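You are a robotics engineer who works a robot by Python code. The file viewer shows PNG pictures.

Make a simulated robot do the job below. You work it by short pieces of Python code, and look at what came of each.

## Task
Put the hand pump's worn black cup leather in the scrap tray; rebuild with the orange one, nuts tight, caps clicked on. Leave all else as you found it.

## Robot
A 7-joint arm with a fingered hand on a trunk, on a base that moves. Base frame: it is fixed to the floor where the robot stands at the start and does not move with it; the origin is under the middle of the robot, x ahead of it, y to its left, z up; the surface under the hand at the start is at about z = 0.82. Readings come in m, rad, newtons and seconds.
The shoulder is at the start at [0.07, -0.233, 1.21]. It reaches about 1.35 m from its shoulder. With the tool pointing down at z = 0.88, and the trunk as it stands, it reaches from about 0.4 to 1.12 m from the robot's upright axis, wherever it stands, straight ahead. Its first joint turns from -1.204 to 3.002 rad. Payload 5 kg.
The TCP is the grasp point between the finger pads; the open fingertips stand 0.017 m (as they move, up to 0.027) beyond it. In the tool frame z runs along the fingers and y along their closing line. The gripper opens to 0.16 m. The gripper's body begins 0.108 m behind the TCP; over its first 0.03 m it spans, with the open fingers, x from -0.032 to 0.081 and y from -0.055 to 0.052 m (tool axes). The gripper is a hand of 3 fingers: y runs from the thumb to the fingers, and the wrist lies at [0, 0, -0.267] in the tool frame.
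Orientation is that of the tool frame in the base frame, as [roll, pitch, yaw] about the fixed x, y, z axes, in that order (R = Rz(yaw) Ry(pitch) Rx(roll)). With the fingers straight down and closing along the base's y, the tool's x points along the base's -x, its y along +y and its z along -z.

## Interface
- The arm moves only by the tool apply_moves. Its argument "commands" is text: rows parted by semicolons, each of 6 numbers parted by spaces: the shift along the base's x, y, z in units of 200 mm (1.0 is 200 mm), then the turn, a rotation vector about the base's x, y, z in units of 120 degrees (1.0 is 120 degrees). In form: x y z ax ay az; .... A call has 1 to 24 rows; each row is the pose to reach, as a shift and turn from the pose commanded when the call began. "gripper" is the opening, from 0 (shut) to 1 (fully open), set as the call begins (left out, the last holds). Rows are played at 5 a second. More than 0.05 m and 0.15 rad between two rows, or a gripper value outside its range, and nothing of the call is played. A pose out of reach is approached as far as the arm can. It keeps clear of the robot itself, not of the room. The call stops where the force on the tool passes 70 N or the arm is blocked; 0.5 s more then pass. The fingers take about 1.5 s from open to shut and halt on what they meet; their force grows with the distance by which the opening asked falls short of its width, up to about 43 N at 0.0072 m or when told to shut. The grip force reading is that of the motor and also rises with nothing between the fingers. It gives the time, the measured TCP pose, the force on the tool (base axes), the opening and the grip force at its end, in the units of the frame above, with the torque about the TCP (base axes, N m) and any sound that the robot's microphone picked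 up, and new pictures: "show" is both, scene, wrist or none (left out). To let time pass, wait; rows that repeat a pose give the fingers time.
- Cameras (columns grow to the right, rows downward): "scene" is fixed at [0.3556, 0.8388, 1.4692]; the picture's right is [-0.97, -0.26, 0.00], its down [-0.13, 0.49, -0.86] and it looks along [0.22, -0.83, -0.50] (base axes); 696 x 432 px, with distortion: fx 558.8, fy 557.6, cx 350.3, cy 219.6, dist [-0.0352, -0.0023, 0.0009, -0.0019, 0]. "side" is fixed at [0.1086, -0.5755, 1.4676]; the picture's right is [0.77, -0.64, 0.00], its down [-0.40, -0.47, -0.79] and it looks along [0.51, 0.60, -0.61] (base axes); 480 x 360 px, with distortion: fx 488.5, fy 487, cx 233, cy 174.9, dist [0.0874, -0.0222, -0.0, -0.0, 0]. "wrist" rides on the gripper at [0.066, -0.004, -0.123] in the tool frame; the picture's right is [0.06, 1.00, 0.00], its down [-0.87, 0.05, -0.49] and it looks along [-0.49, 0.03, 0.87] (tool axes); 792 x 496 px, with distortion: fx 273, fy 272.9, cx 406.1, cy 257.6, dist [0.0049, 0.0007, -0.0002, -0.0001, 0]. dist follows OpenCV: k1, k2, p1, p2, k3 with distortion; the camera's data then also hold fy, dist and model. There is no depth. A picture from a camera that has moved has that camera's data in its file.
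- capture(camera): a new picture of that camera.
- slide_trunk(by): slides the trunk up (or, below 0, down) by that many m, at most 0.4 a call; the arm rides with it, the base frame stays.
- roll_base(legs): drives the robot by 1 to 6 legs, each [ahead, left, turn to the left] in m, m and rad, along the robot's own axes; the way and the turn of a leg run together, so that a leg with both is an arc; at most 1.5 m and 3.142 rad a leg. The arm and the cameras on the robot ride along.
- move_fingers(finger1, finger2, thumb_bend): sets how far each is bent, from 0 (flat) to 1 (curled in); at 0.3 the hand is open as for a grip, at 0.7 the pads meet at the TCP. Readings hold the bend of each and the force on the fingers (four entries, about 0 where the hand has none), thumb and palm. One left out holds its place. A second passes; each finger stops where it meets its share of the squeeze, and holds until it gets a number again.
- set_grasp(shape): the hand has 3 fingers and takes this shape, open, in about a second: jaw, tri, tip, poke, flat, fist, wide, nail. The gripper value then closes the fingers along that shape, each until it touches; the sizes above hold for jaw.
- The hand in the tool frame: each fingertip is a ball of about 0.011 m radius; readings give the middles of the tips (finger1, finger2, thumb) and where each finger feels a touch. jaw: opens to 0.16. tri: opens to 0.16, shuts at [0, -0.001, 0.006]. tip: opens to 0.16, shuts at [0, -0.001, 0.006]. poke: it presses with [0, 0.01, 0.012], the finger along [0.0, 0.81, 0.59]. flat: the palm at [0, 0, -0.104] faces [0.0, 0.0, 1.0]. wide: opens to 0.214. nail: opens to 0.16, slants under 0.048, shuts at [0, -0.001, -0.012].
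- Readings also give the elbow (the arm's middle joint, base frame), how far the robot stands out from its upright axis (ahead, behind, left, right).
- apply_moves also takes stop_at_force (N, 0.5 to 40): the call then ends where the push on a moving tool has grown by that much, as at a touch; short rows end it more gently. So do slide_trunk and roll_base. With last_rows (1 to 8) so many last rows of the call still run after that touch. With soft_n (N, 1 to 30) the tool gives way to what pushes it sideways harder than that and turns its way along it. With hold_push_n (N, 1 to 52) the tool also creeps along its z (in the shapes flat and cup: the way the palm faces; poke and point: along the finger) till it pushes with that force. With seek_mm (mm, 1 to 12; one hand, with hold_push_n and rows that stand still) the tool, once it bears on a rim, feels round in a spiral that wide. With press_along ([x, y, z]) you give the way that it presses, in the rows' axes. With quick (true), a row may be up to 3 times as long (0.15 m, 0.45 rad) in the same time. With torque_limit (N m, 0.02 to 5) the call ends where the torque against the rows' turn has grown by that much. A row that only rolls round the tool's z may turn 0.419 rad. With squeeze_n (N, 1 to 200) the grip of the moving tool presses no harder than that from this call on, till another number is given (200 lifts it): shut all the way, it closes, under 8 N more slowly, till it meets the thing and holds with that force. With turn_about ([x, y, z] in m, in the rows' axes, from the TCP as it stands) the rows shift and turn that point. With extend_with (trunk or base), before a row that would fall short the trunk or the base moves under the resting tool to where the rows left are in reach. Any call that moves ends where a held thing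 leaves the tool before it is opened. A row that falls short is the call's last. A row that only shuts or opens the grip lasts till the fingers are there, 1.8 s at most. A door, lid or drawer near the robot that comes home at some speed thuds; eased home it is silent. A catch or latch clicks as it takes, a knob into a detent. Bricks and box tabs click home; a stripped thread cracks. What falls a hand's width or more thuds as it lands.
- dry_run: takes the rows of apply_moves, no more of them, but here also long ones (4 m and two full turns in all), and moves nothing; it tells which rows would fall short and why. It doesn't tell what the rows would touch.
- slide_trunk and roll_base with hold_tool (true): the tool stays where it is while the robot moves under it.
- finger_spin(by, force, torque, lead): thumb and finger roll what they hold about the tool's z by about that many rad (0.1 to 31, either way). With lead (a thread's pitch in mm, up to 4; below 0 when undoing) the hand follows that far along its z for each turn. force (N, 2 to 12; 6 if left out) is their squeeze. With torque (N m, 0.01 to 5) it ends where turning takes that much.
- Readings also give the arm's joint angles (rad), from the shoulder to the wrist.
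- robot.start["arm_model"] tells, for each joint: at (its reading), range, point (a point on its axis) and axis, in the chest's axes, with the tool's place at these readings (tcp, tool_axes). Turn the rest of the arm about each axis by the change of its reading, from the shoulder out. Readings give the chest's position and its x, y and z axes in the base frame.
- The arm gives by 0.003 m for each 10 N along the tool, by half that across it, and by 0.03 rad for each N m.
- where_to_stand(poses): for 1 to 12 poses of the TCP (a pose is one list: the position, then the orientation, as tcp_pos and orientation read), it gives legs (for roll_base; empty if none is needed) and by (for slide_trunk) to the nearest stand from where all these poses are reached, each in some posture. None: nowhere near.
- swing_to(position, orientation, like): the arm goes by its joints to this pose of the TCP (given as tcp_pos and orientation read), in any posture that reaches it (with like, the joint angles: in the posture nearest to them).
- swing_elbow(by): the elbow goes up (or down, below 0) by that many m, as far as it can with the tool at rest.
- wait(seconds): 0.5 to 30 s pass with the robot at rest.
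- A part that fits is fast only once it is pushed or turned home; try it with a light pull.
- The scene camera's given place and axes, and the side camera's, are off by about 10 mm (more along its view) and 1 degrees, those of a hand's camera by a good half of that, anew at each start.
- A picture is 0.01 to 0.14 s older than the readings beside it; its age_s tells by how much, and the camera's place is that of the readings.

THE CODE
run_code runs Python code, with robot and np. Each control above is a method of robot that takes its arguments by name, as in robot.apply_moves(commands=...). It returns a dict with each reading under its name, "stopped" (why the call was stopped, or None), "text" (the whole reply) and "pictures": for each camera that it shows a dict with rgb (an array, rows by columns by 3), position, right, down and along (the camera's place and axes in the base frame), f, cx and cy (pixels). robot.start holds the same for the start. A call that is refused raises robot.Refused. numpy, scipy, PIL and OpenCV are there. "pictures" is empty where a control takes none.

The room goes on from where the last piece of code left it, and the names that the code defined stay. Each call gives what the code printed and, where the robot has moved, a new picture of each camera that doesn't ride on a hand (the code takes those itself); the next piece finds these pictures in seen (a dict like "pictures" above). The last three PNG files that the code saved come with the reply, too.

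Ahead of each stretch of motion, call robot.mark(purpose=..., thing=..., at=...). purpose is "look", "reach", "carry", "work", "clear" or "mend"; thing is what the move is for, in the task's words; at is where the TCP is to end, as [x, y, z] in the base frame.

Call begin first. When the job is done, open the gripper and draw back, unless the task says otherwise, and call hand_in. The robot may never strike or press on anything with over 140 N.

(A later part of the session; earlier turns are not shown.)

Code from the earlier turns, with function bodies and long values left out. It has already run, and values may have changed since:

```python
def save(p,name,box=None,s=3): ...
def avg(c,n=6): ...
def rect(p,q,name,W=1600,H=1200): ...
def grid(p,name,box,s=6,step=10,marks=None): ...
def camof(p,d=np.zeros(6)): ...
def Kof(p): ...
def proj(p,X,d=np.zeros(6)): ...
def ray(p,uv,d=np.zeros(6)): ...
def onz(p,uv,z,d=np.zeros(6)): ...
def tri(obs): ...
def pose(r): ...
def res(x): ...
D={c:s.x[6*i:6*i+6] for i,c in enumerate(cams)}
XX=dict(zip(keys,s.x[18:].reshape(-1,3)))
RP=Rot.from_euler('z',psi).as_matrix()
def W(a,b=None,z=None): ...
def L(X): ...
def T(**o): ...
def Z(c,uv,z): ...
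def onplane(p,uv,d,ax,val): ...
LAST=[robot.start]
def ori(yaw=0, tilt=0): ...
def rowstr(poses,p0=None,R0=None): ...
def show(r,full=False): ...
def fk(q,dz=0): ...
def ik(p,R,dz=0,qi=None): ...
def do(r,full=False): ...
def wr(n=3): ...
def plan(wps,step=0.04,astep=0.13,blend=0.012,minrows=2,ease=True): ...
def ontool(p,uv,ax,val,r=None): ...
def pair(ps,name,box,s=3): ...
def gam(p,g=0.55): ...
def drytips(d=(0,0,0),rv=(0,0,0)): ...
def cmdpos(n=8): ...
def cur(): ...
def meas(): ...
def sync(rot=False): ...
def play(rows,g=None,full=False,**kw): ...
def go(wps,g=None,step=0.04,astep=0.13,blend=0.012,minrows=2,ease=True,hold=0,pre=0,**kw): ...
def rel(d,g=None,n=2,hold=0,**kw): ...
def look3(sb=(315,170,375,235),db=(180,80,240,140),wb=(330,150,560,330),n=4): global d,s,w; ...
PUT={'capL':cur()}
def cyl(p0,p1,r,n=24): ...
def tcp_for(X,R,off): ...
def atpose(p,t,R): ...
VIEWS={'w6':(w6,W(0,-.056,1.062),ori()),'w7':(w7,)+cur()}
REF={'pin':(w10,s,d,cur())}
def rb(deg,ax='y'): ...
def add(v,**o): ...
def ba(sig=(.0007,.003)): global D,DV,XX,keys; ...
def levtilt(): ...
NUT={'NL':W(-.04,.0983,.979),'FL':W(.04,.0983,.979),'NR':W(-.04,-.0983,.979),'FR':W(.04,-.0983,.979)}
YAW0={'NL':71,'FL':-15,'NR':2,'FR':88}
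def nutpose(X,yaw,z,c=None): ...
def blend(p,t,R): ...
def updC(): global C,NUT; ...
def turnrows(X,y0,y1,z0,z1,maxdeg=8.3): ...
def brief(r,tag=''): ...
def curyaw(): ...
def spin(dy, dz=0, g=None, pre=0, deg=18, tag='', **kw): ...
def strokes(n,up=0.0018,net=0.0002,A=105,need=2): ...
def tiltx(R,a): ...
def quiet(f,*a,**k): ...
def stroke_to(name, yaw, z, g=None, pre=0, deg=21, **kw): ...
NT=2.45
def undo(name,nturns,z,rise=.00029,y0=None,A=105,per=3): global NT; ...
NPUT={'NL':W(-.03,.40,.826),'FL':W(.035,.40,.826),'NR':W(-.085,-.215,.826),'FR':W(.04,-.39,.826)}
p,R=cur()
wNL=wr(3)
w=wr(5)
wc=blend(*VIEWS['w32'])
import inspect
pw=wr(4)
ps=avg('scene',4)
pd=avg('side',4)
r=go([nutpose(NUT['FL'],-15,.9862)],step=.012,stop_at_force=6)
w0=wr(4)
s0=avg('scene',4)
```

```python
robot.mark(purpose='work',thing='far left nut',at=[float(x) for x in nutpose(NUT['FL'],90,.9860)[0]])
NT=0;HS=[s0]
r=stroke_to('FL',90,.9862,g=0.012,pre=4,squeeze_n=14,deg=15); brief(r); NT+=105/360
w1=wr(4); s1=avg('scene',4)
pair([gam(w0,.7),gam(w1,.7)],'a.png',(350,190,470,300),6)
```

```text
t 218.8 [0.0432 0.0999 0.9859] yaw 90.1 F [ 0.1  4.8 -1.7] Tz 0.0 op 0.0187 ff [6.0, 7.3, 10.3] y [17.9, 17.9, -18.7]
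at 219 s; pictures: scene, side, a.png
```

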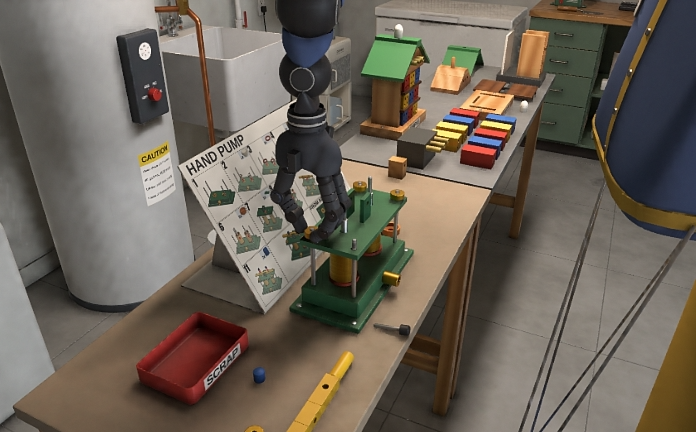

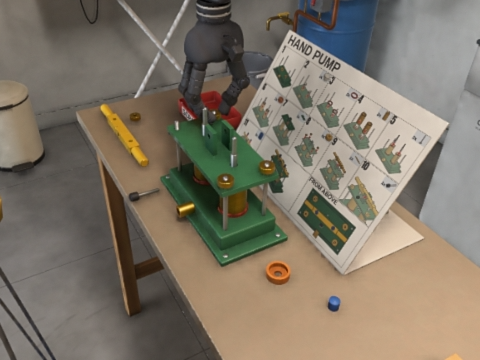

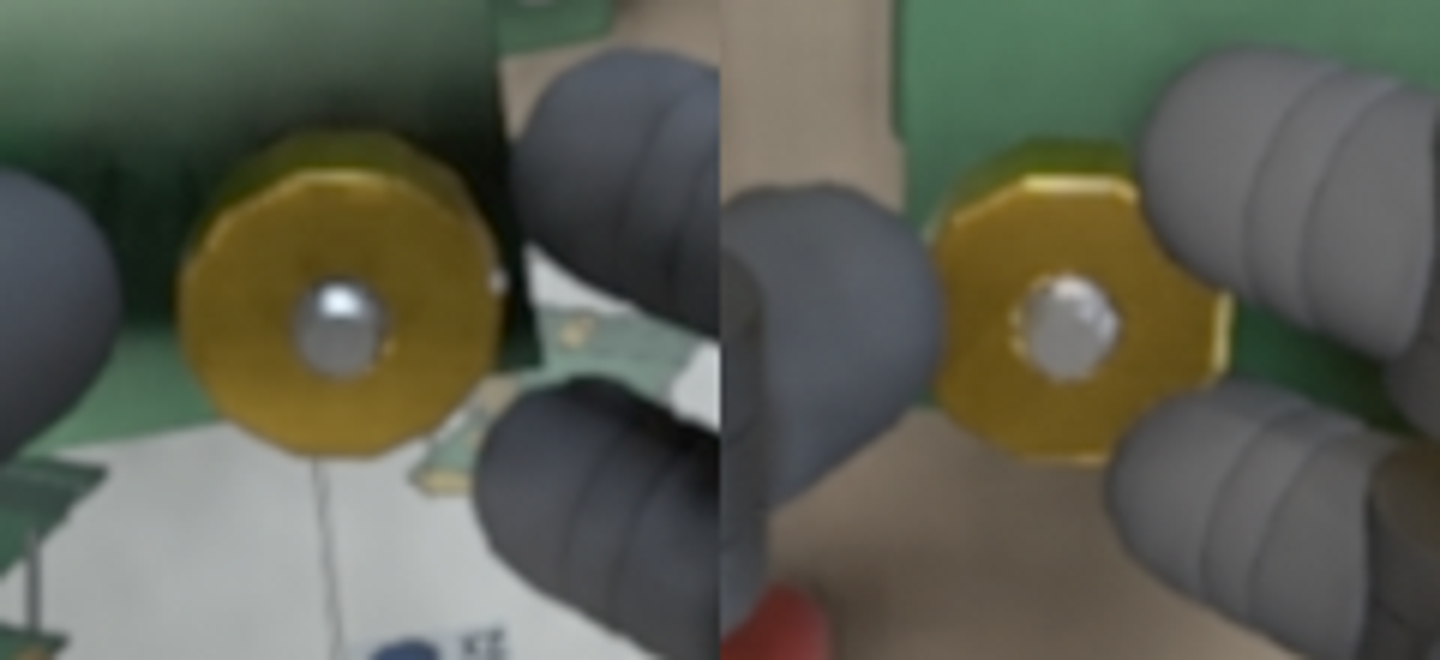

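```python
NUT['FL']=NUT['FL']+RP@np.array([0,.0005,0])
def strokes(name,n,z,A=105,y0=None,sq=8,sgn=1,verbose=True,dz=0):
    global NT
    y0=YAW0[name] if y0 is None else y0
    ya,yb=(y0,y0+A) if sgn>0 else (y0+A,y0)
    for i in range(n):
        r=stroke_to(name,ya,z,g=0.029,pre=1)
        if r['stopped'] or np.linalg.norm(r['force'])>6: brief(r,'back!');return False
        HS.append(avg('scene',3))
        z+=dz
        r=stroke_to(name,yb,z,g=0.012,pre=2,squeeze_n=sq);NT+=A/360
        if verbose: brief(r,'%.2f'%NT)
        if r['stopped'] or np.linalg.norm(r['force'])>12: return False
    return True
ok=strokes('FL',5,.9862)
print(ok)
w1=wr(4);grid(gam(w1,.7),'a.png',(330,170,500,310),5)
pair([gam(x,.7) for x in HS],'b.png',(295,215,330,250),7)
```

```text
0.58 t 224.3 [0.0426 0.1    0.9865] yaw 90.0 F [-0.2 -1.1 -0.8] Tz 0.0 op 0.0174 ff [3.6, 4.2, 6.5] y [19.2, 18.5, -18.6]  
0.88 t 229.1 [0.0432 0.0998 0.9869] yaw 89.7 F [0.4 1.2 0.8] Tz -0.04 op 0.0188 ff [3.1, 3.3, 6.0] y [19.0, 19.3, -17.9]  
1.17 t 233.7 [0.0434 0.0989 0.9861] yaw 90.0 F [1.7 1.7 0.7] Tz -0.07 op 0.0168 ff [2.6, 4.7, 7.2] y [17.8, 18.1, -20.6]  
1.46 t 238.6 [0.0429 0.098  0.987 ] yaw 89.9 F [1.8 0.  0.2] Tz -0.03 op 0.0181 ff [2.5, 4.4, 6.6] y [17.9, 18.4, -20.0]  
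1.75 t 243.2 [0.0412 0.0991 0.9854] yaw 89.9 F [3.7 0.1 0.4] Tz -0.02 op 0.0172 ff [2.2, 3.4, 7.8] y [17.9, 17.9, -19.3]  
True
at 243 s; pictures: scene, side, a.png, b.png
```

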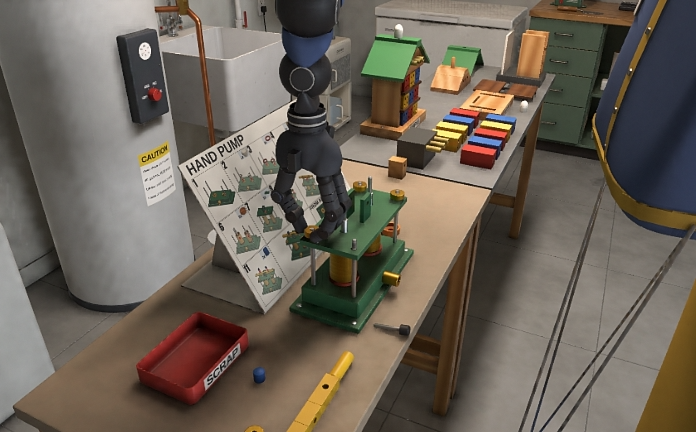

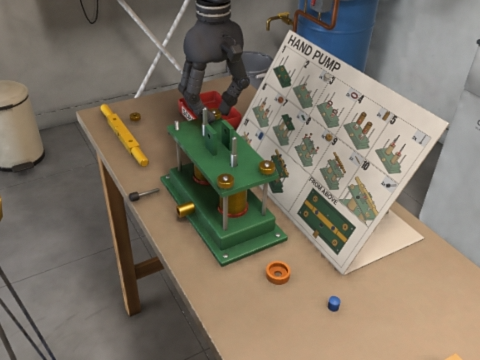

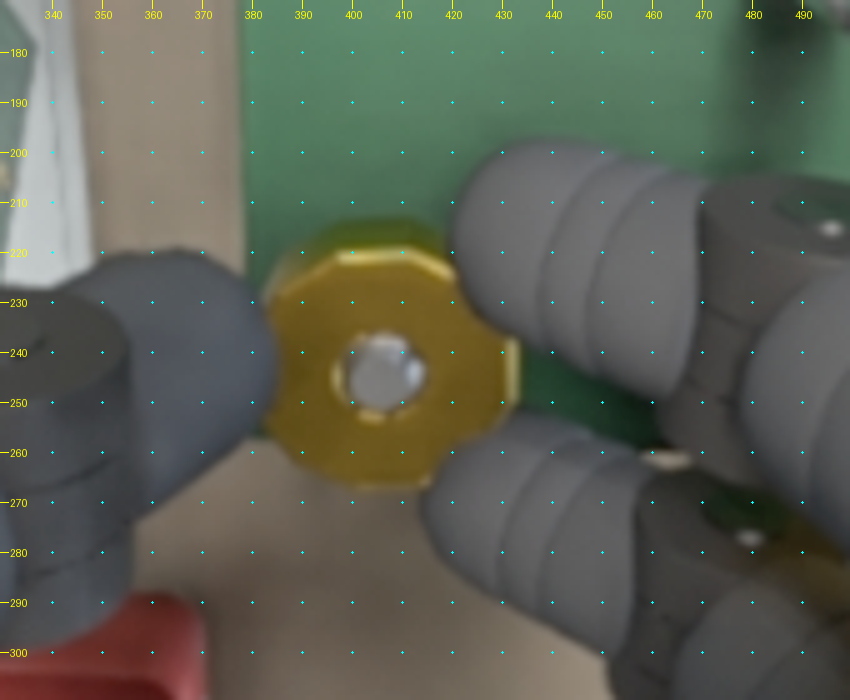

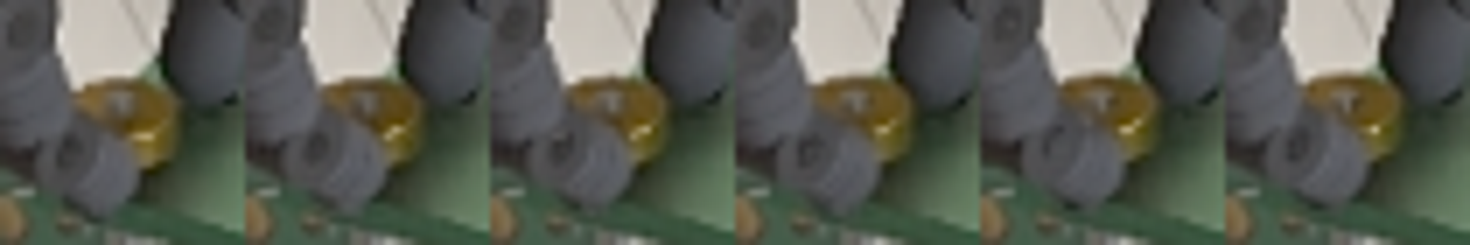

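```python
NUT['FL']=NUT['FL']+RP@np.array([.0003,0,0])
ok=strokes('FL',4,.9860)
print(ok)
if ok: ok=strokes('FL',1,.9858,sq=6)
w1=wr(4);grid(gam(w1,.7),'a.png',(330,170,500,310),5)
pair([gam(x,.7) for x in HS[5:]],'b.png',(295,215,330,250),7)
```

```text
2.04 t 248.1 [0.0423 0.0995 0.9861] yaw 90.2 F [2.9 2.7 1. ] Tz -0.07 op 0.0174 ff [2.2, 5.2, 7.9] y [19.1, 18.2, -18.5]  
2.33 t 254.7 [0.0415 0.0984 0.9852] yaw 89.9 F [ 1.4 -0.8 -0.1] Tz -0.01 op 0.0187 ff [3.0, 3.3, 6.2] y [16.2, 18.8, -19.9]  
2.62 t 260.5 [0.0426 0.0989 0.9861] yaw 90.0 F [0.8 1.9 1.4] Tz -0.02 op 0.0198 ff [2.2, 4.1, 5.6] y [18.5, 18.8, -20.3]  
2.92 t 265.3 [0.0419 0.0984 0.9851] yaw 89.7 F [2.  0.9 0.4] Tz -0.04 op 0.0165 ff [2.4, 4.4, 6.7] y [17.8, 18.0, -20.4]  
True
3.21 t 270.3 [0.0423 0.0992 0.9862] yaw 89.9 F [ 1.8 -0.4  0.1] Tz -0.05 op 0.0183 ff [1.6, 3.1, 5.1] y [17.7, 19.3, -19.7]
at 270 s; pictures: scene, side, a.png, b.png
```

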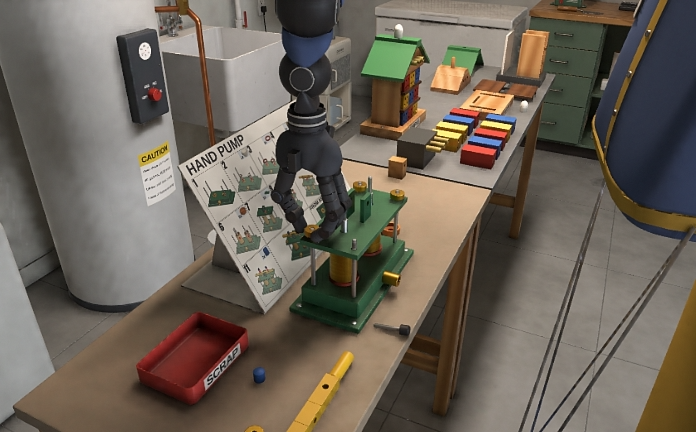

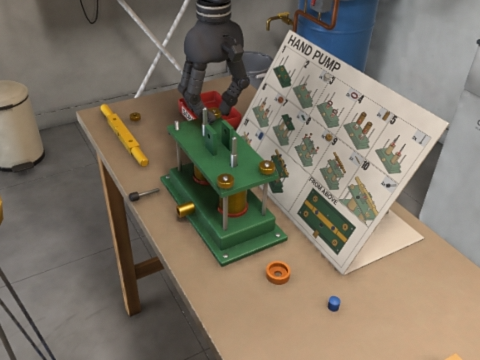

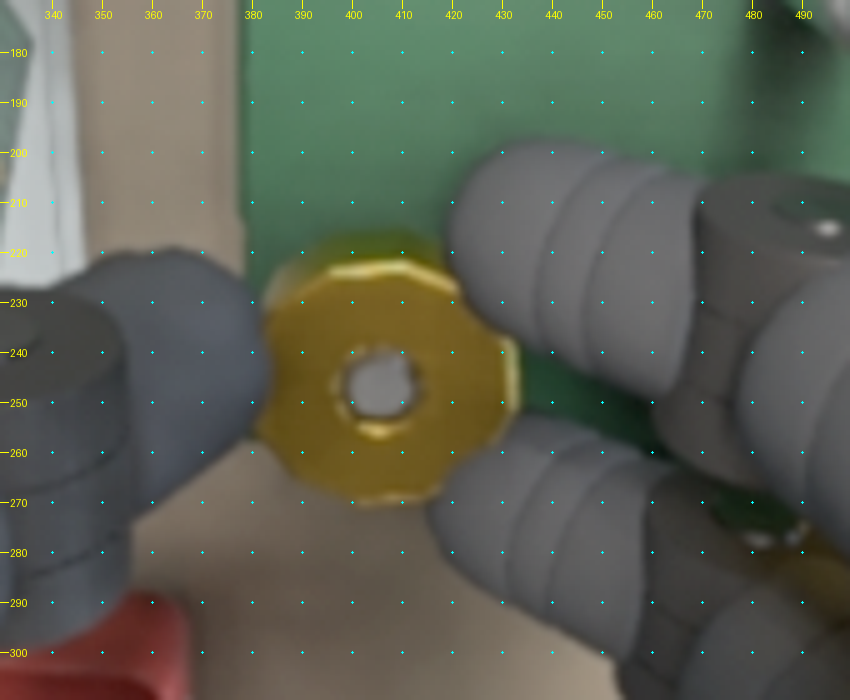

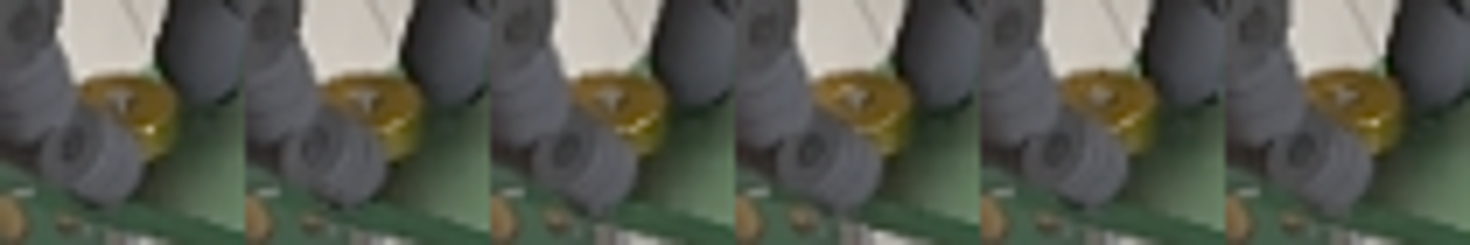

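```python
robot.mark(purpose='carry',thing='far left nut',at=[float(x) for x in W(.035,.40,.840)])
r=rel([.0005,0,.005],n=3,hold=1); brief(r)
w2=wr(4);pair([gam(w1,.7),gam(w2,.7)],'a.png',(350,190,470,300),6)
```

```text
t 271.2 L [0.0416 0.0984 0.9889] rpy [-0.03  0.4  89.74] F [ 2.1  1.1 -3.4] Tq [ 0.01 -0.03 -0.01] open 0.0175 ff 5.6 stop None
    finger forces: [1.3, 2.6, 0.0, 0.0, 4.3, 0.1]
    fingertips: [[0.0152, 0.0177, 0.0057], [-0.015, 0.0193, 0.0062], [-0.0001, -0.0197, 0.0052]]
    touch: [[0.008, 0.0123, 0.0075], [-0.0091, 0.0125, 0.007], [0.0004, -0.0097, 0.0072]]
    joints allow a turn about the tool's z of: [2.618, -3.491]
 t 271.2 [0.0416 0.0984 0.9889] yaw 89.7 F [ 2.1  1.1 -3.4] Tz -0.01 op 0.0175 ff [1.3, 2.6, 4.3] y [17.7, 19.3, -19.7]
at 271 s; pictures: scene, side, a.png
```

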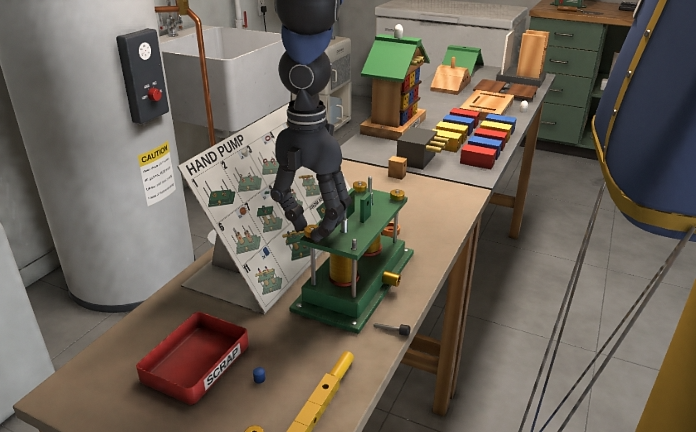

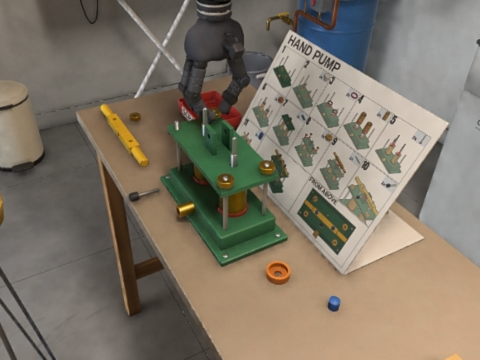

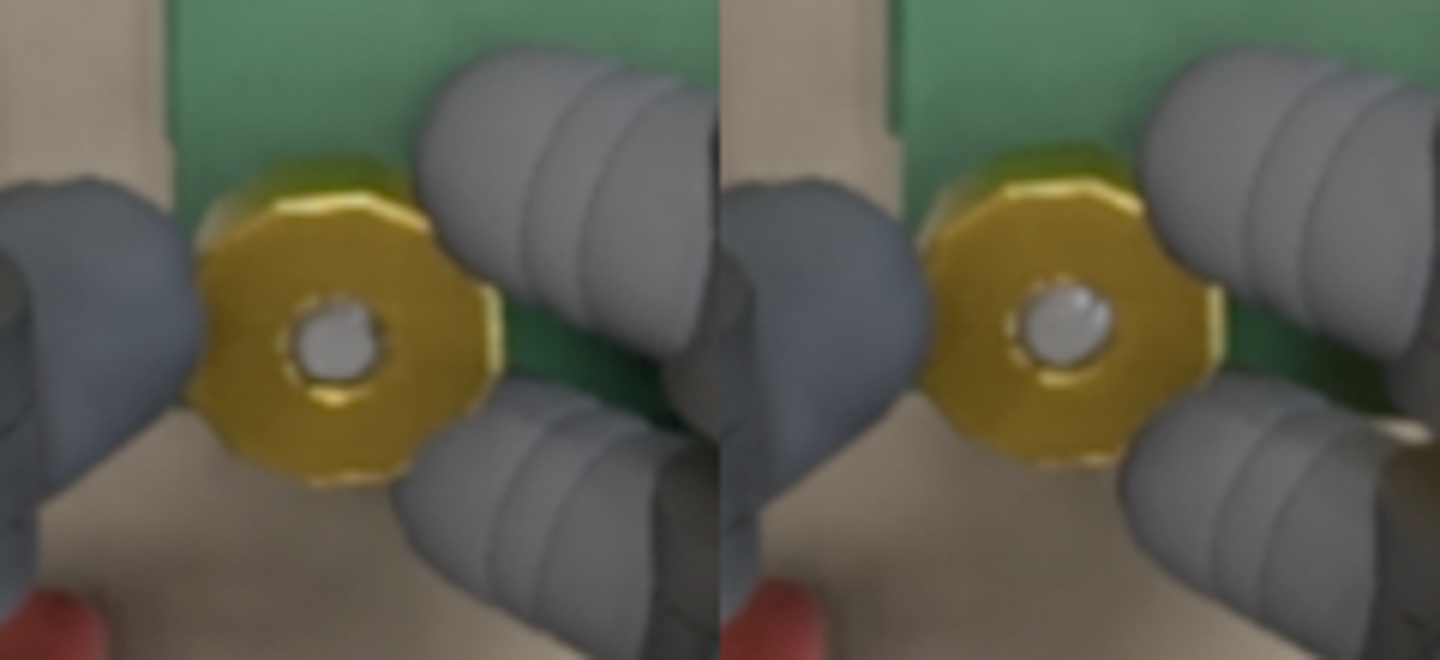

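```python
robot.mark(purpose='work',thing='far left nut',at=[float(x) for x in nutpose(NUT['FL'],90,.9858)[0]])
NUT['FL']=NUT['FL']+RP@np.array([.0003,0,0])
ok=strokes('FL',1,.9857,sq=6)
w1=wr(4)
if ok:
    robot.mark(purpose='carry',thing='far left nut',at=[float(x) for x in W(.035,.40,.840)])
    r=rel([.0003,0,.005],n=3,hold=1); brief(r)
w2=wr(4);pair([gam(w1,.7),gam(w2,.7)],'a.png',(350,190,470,300),6)
pair([gam(x,.7) for x in HS[7:]],'b.png',(295,215,330,250),7)
```

```text
3.50 t 275.8 [0.0421 0.0978 0.9858] yaw 89.9 F [1.7 0.7 0.4] Tz 0.0 op 0.0186 ff [1.8, 3.3, 5.2] y [18.2, 18.9, -19.7]  
t 276.7 L [0.0417 0.0971 0.9911] rpy [ 0.03  0.29 89.85] F [ 1.3  1.1 -1.2] Tq [ 0.02 -0.04  0.  ] open 0.0178 ff 4.5 stop None
    finger forces: [1.4, 2.7, 0.0, 0.0, 3.4, 0.0]
    fingertips: [[0.0152, 0.0182, 0.0058], [-0.0156, 0.0199, 0.0066], [0.0002, -0.0204, 0.0054]]
    touch: [[0.008, 0.0116, 0.0057], [-0.0093, 0.0132, 0.0057], [0.0001, -0.0108, 0.0054]]
    joints allow a turn about the tool's z of: [2.618, -3.491]
 t 276.7 [0.0417 0.0971 0.9911] yaw 89.9 F [ 1.3  1.1 -1.2] Tz 0.0 op 0.0178 ff [1.4, 2.7, 3.4] y [18.2, 19.9, -20.4]
at 277 s; pictures: scene, side, a.png, b.png
```

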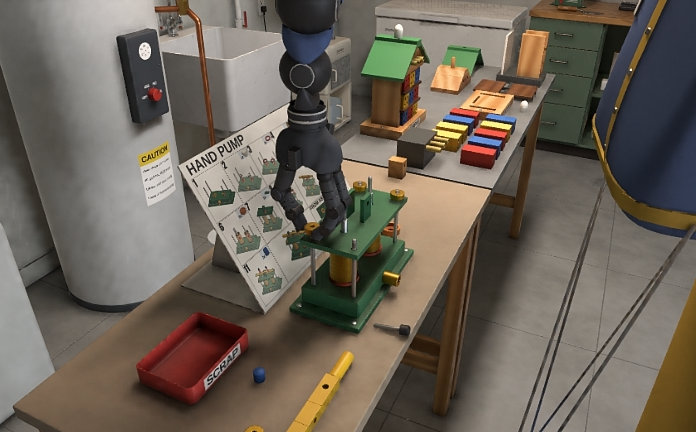

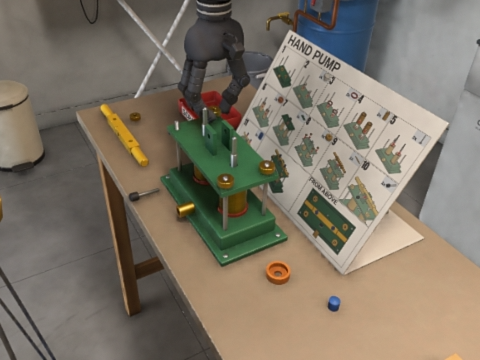

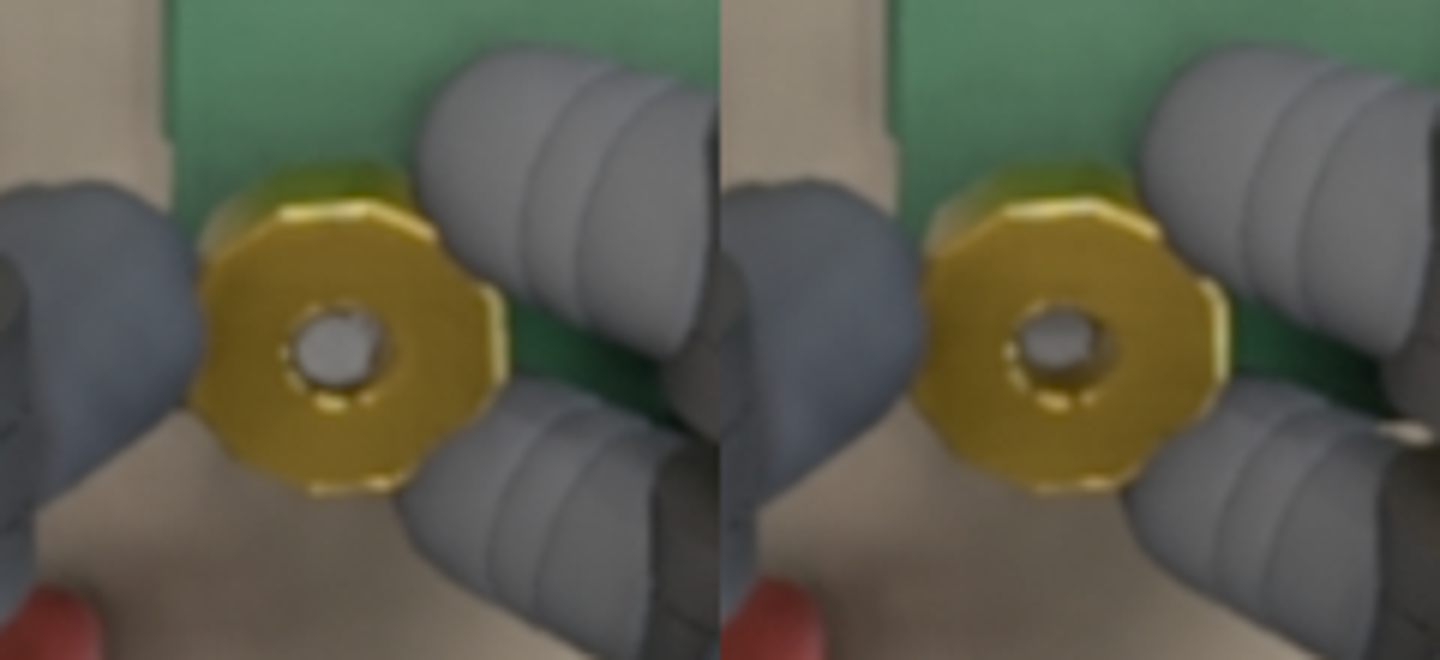

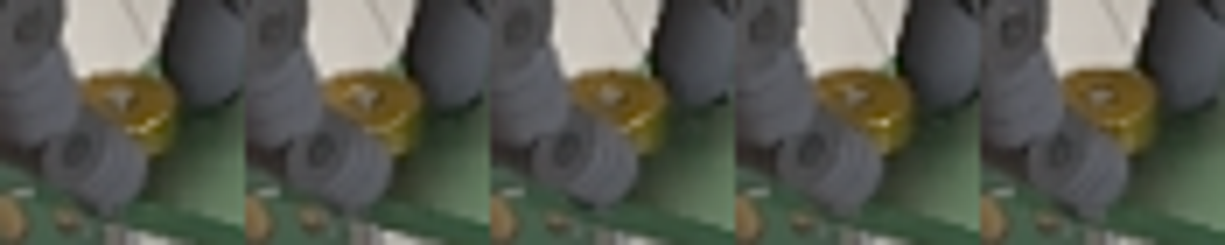

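```python
p,R=cur()
r=go([(p+RP@np.array([.0004,.0004,.016]),R)],step=.005,ease=False,stop_at_force=4); brief(r)
w3=wr(4);pair([gam(w2,.7),gam(w3,.7)],'a.png',(350,190,470,300),6)
```

```text
t 278.0 L [0.0414 0.0979 1.0065] rpy [ 0.03  0.29 89.85] F [-0.8 -0.2 -0.9] Tq [0.02 0.04 0.  ] open 0.018 ff 5.1 stop None
    finger forces: [1.9, 2.7, 0.0, 0.0, 3.1, 0.0]
    fingertips: [[0.0146, 0.0184, 0.0062], [-0.0156, 0.0199, 0.0066], [-0.0005, -0.0205, 0.0037]]
    touch: [[0.009, 0.0125, 0.0059], [-0.0084, 0.0135, 0.0059], [-0.0002, -0.0091, 0.0052]]
    joints allow a turn about the tool's z of: [2.618, -3.491]
 t 278.0 [0.0414 0.0979 1.0065] yaw 89.9 F [-0.8 -0.2 -0.9] Tz 0.0 op 0.018 ff [1.9, 2.7, 3.1] y [18.4, 19.9, -20.5]
at 278 s; pictures: scene, side, a.png
```

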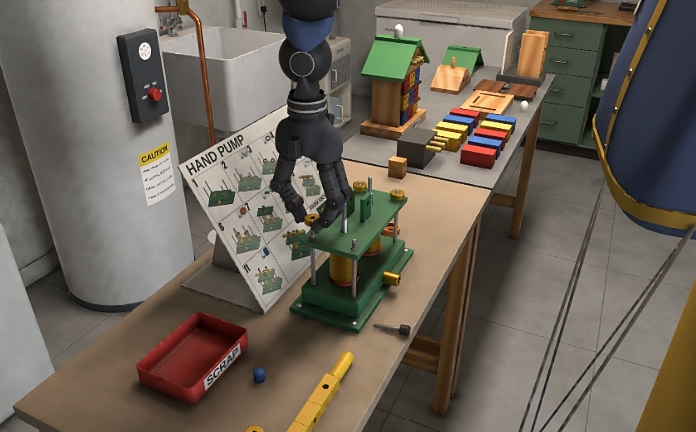

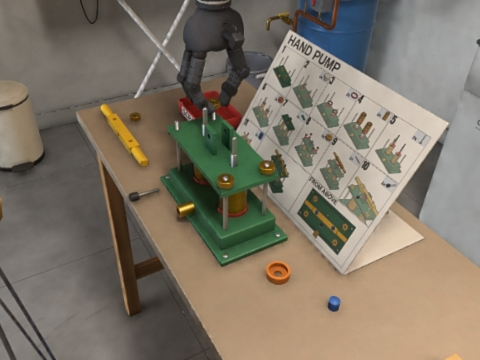

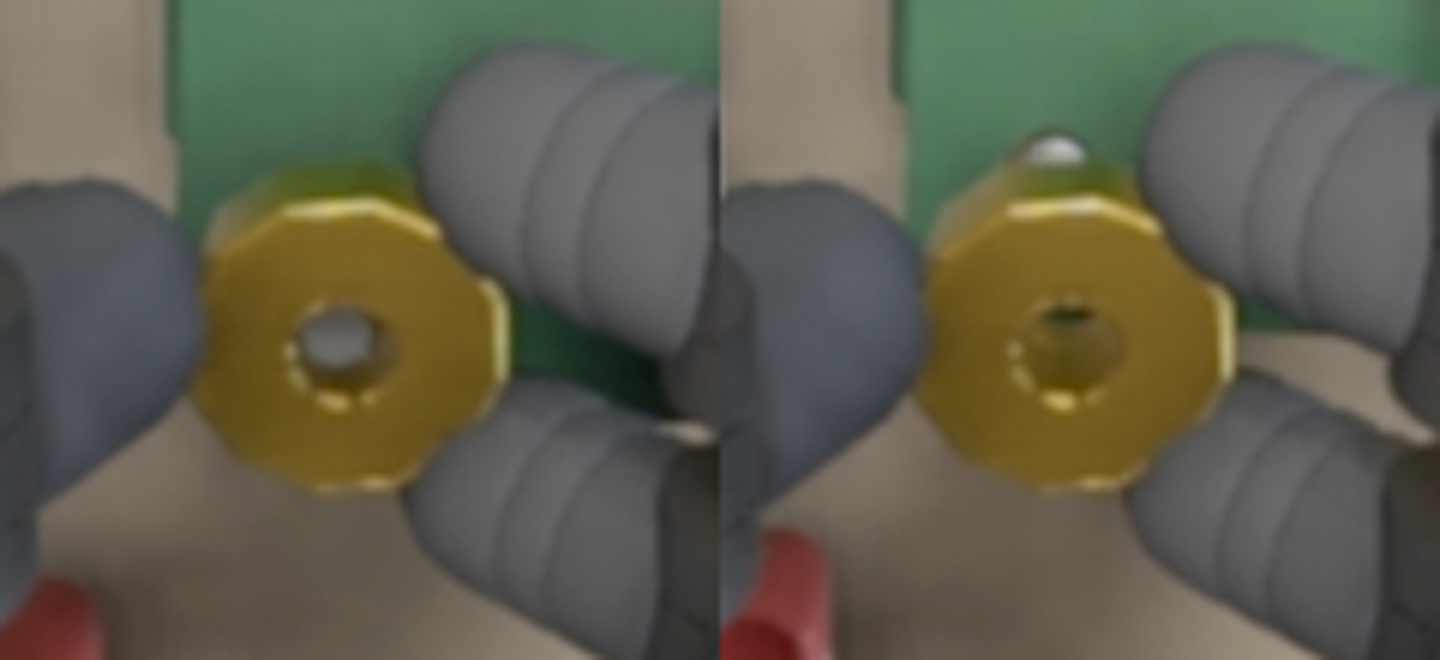

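```python
NPUT['FL']=W(.04,.415,.826)
pe,Re=nutpose(NPUT['FL'],90,.8395)
robot.mark(purpose='carry',thing='far left nut',at=[float(x) for x in pe])
up=np.array([0,0,1.])
r=go([(W(.043,.16,1.005),Re),(W(.0425,.39,.895),Re),(pe+up*.012,Re)],step=.028,blend=.02); brief(r)
if not r['stopped'] and r['opening']>.012:
    r=go([(pe,Re)],step=.005,stop_at_force=3); brief(r)
w3=wr(4);grid(gam(w3,.7),'a.png',(300,130,530,330),4)
```

```text
t 282.0 L [0.041  0.4147 0.8524] rpy [-0.09  0.46 89.79] F [-0.2  0.3 -0.2] Tq [0.   0.   0.02] open 0.017 ff 6.0 stop None
    finger forces: [2.3, 3.7, 0.0, 0.0, 4.8, 0.1]
    fingertips: [[0.0146, 0.0184, 0.0062], [-0.0155, 0.0193, 0.006], [0.0, -0.0183, 0.0052]]
    touch: [[0.0089, 0.0112, 0.0059], [-0.0089, 0.0128, 0.0058], [0.0004, -0.0086, 0.0051]]
    joints allow a turn about the tool's z of: [2.967, -3.142]
 t 282.0 [0.041  0.4147 0.8524] yaw 89.8 F [-0.2  0.3 -0.2] Tz 0.02 op 0.017 ff [2.3, 3.7, 4.8] y [18.4, 19.3, -18.3]  
t 283.1 L [0.0413 0.4139 0.8394] rpy [ 0.02  0.46 89.74] F [0.  0.3 0.6] Tq [-0.    0.02  0.  ] open 0.017 ff 6.2 stop None
    finger forces: [2.2, 3.7, 0.1, 0.0, 4.8, 0.0]
    fingertips: [[0.0146, 0.0184, 0.0062], [-0.0155, 0.0193, 0.006], [0.0, -0.0183, 0.0052]]
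    touch: [[0.0096, 0.0118, 0.0066], [-0.009, 0.0126, 0.0062], [0.0003, -0.0087, 0.0048]]
    joints allow a turn about the tool's z of: [3.142, -3.142]
 t 283.1 [0.0413 0.4139 0.8394] yaw 89.7 F [0.  0.3 0.6] Tz 0.0 op 0.017 ff [2.2, 3.7, 4.8] y [18.4, 19.3, -18.3]
at 283 s; pictures: scene, side, a.png
```

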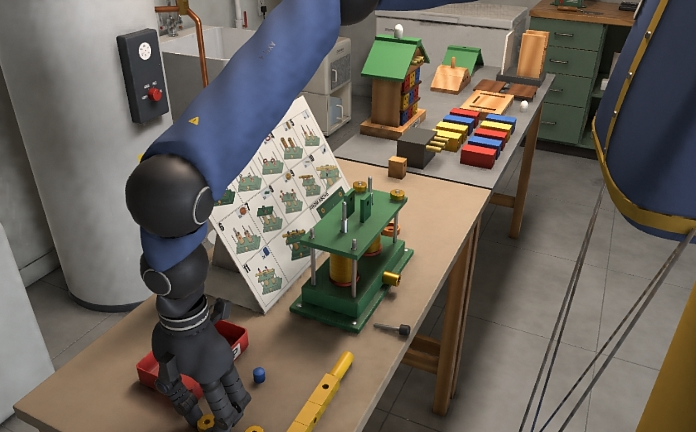

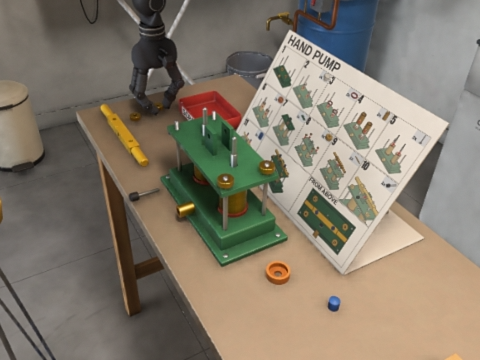

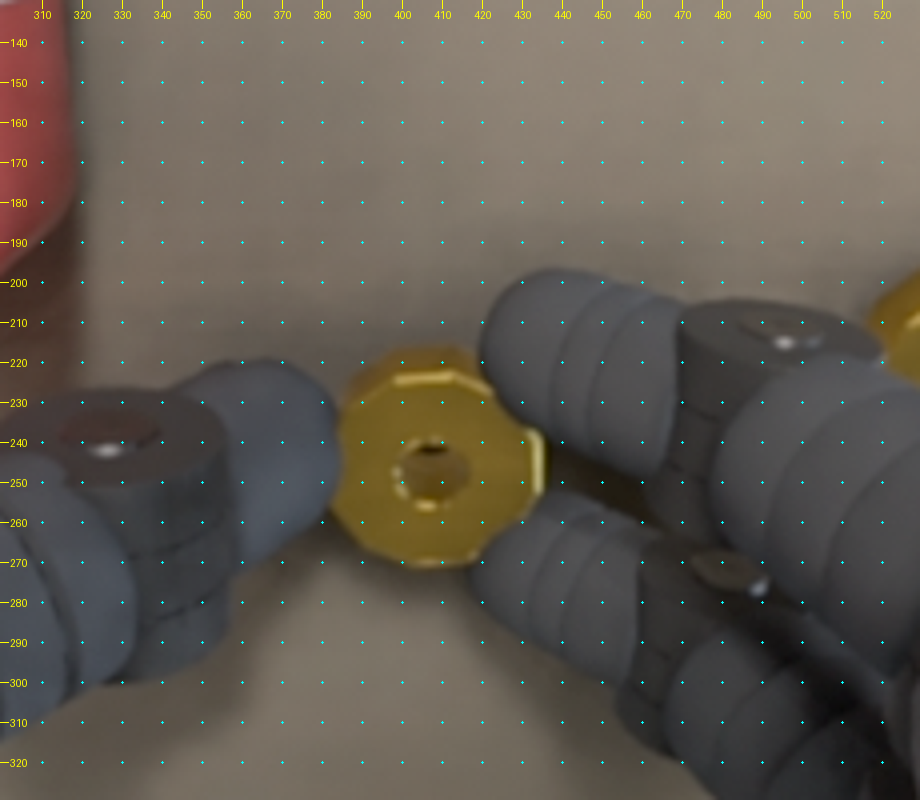

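```python
PUT['FL']=cur()
p,R=cur()
robot.mark(purpose='clear',thing='far left nut',at=[float(x) for x in p+up*.03])
r=go([(p+up*.03,R)],g=.032,pre=2,step=.02,ease=False); brief(r)
REF['FL']=(wr(4),LAST[0])
pe,Re=nutpose(NUT['FR'],88,1.010)
robot.mark(purpose='reach',thing='far right nut',at=[float(x) for x in nutpose(NUT['FR'],88,.9860)[0]])
r=go([(W(.042,.33,.95),R),(W(.042,.16,1.062),R),(W(.043,-.075,1.062),Re),(pe+up*.025,Re),(pe,Re)],step=.04,blend=.015); brief(r)
w3=wr(4)
t,Rm=meas()
grid(gam(w3,.7),'a.png',(300,130,530,330),4,marks=proj(w3,cyl(NUT['FR'],NUT['FR']-up*.0115,.0135),D['wrist']))
grid(gam(REF['FL'][0],.7),'b.png',(300,130,530,330),4,marks=proj(REF['FL'][0],cyl(W(.04,.415,.8318),W(.04,.415,.8203),.0135),D['wrist']))
```

```text
t 285.4 L [0.0414 0.4147 0.8679] rpy [ 0.02  0.46 89.74] F [-0.  -0.3 -0.3] Tq [-0.02  0.01 -0.02] open 0.0317 ff 0.1 stop None
    finger forces: [0.0, 0.0, 0.0, 0.1, 0.1, 0.0]
    fingertips: [[0.0152, 0.0255, 0.0063], [-0.0146, 0.0258, 0.0054], [0.0002, -0.028, 0.0049]]
    joints allow a turn about the tool's z of: [2.967, -3.142]
 t 285.4 [0.0414 0.4147 0.8679] yaw 89.7 F [-0.  -0.3 -0.3] Tz -0.02 op 0.0317 ff [0.0, 0.0, 0.1] y [25.5, 25.8, -28.0]  
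t 289.8 L [ 0.0414 -0.0986  1.0073] rpy [ 0.09  0.4  87.5 ] F [-0.4  0.1 -0.8] Tq [ 0.02  0.   -0.02] open 0.0318 ff 0.1 stop None
    finger forces: [0.0, 0.0, 0.0, 0.0, 0.0, 0.0]
    fingertips: [[0.0152, 0.0255, 0.0063], [-0.0146, 0.0258, 0.0054], [0.0002, -0.028, 0.0049]]
    joints allow a turn about the tool's z of: [2.793, -3.316]
 t 289.8 [ 0.0414 -0.0986  1.0073] yaw 87.5 F [-0.4  0.1 -0.8] Tz -0.02 op 0.0318 ff [0.0, 0.0, 0.0] y [25.5, 25.8, -28.0]
at 290 s; pictures: scene, side, a.png, b.png
```

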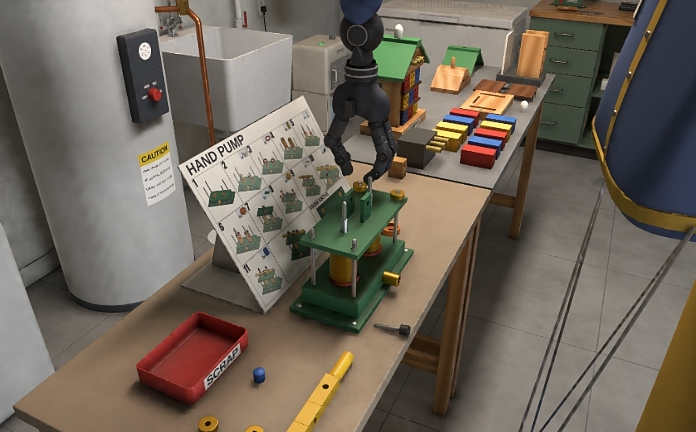

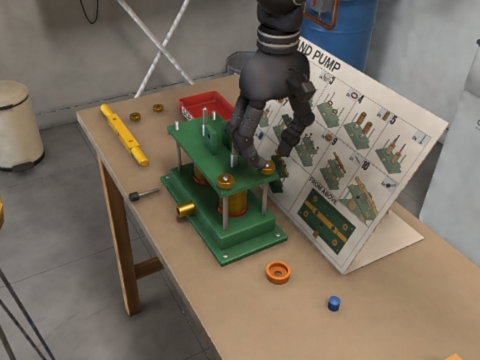

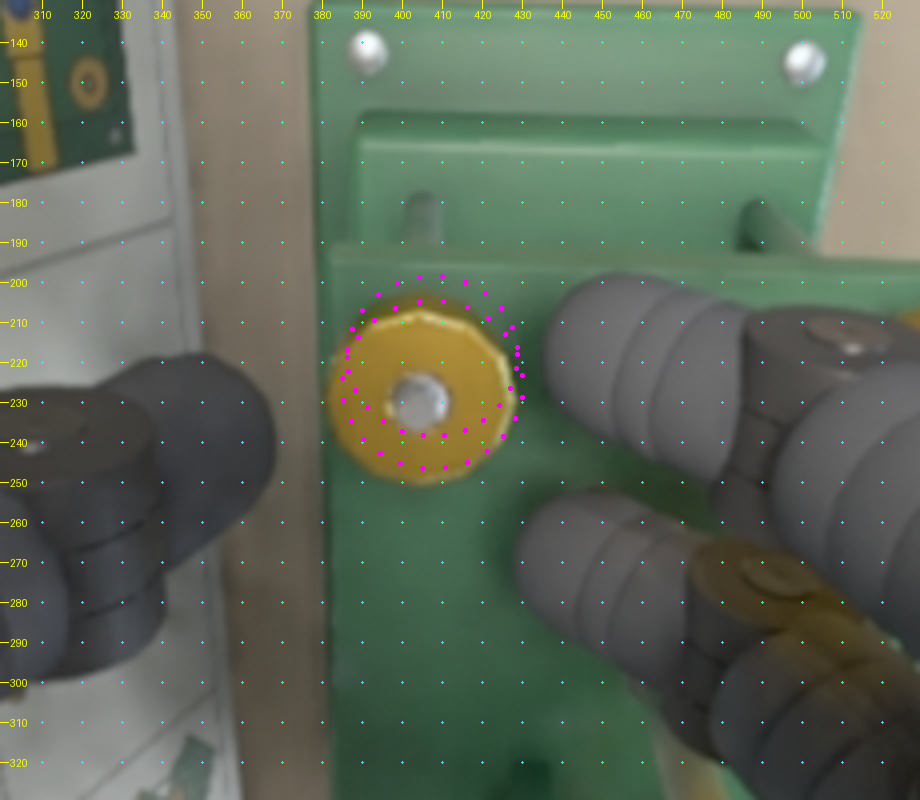

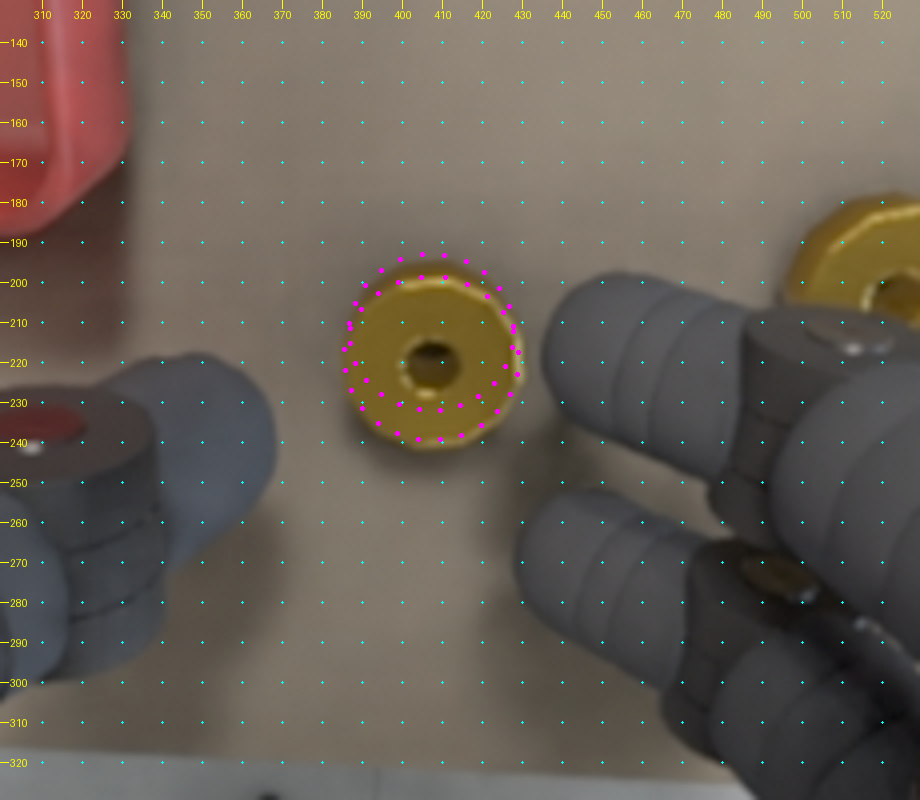

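```python
NUT['FR']=NUT['FR']+RP@np.array([.001,.0008,0])
r=go([nutpose(NUT['FR'],88,.9862)],step=.012,stop_at_force=6); brief(r)
w0=wr(4); s0=avg('side',4)
grid(gam(w0,.7),'a.png',(330,170,500,310),6)
```

```text
t 291.2 L [ 0.0428 -0.0977  0.9858] rpy [ 0.09  0.4  87.5 ] F [-0.1 -0.   0.1] Tq [ 0.01 -0.01  0.05] open 0.0318 ff 0.2 stop None
    finger forces: [0.1, 0.0, 0.1, 0.1, 0.0, 0.0]
    fingertips: [[0.0152, 0.0255, 0.0063], [-0.0146, 0.0258, 0.0054], [0.0002, -0.028, 0.0049]]
    joints allow a turn about the tool's z of: [2.793, -3.316]
 t 291.2 [ 0.0428 -0.0977  0.9858] yaw 87.5 F [-0.1 -0.   0.1] Tz 0.05 op 0.0318 ff [0.1, 0.0, 0.0] y [25.5, 25.8, -28.0]
at 291 s; pictures: scene, side, a.png
```

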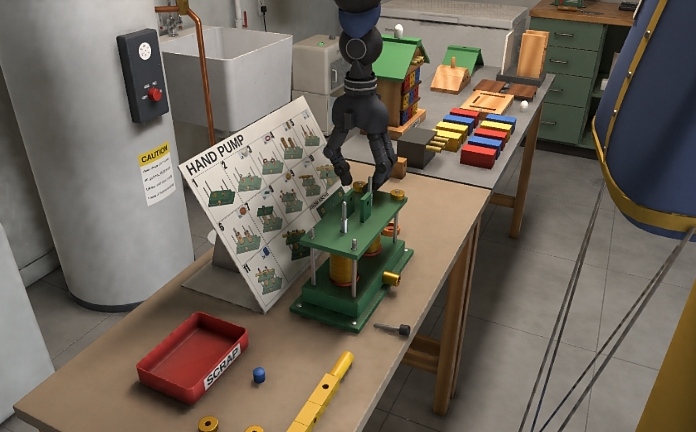

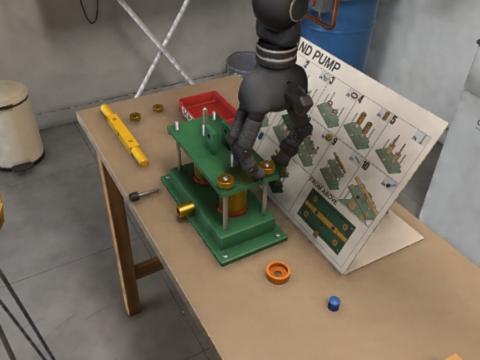

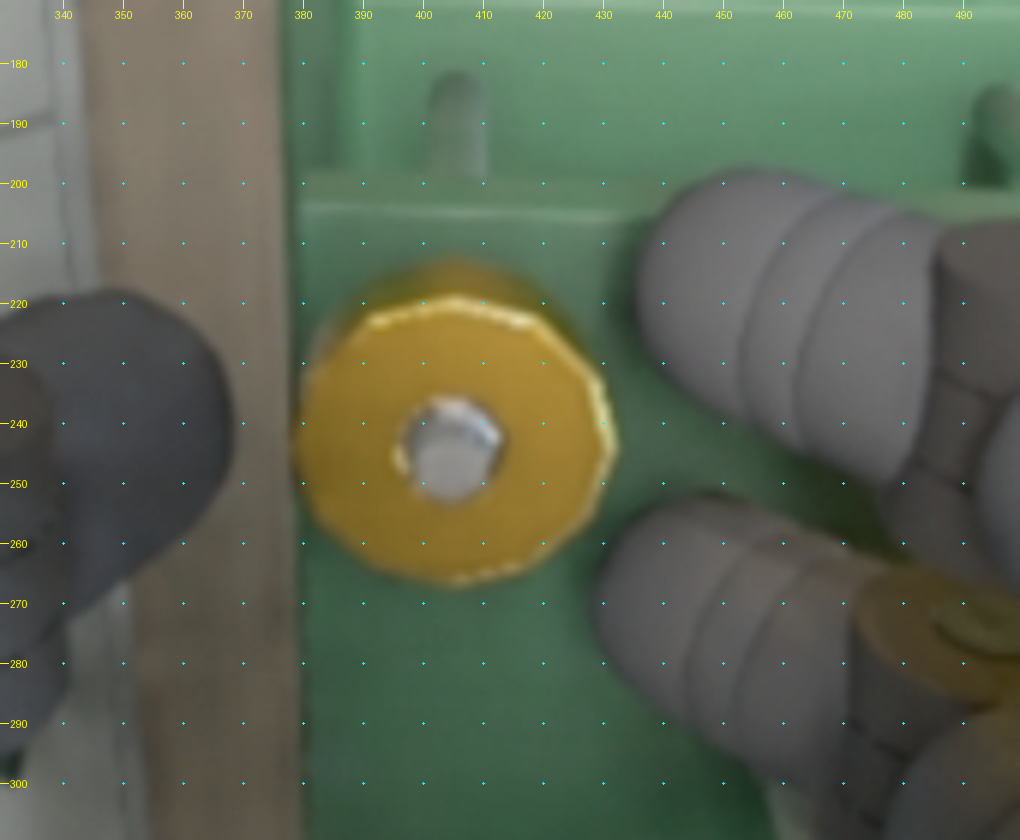

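```python
robot.mark(purpose='work',thing='far right nut',at=[float(x) for x in nutpose(NUT['FR'],193,.9860)[0]])
NT=0;HS=[avg('scene',3)]
r=stroke_to('FR',193,.9862,g=0.012,pre=3,squeeze_n=14,deg=15); brief(r); NT+=105/360
w1=wr(4)
pair([gam(w0,.7),gam(w1,.7)],'a.png',(350,190,470,300),6)
```

```text
t 294.3 [ 0.0401 -0.0944  0.9874] yaw -167.3 F [3.  2.8 1.3] Tz 0.0 op 0.0183 ff [5.5, 6.9, 12.2] y [16.6, 19.4, -19.7]
at 294 s; pictures: scene, side, a.png
```

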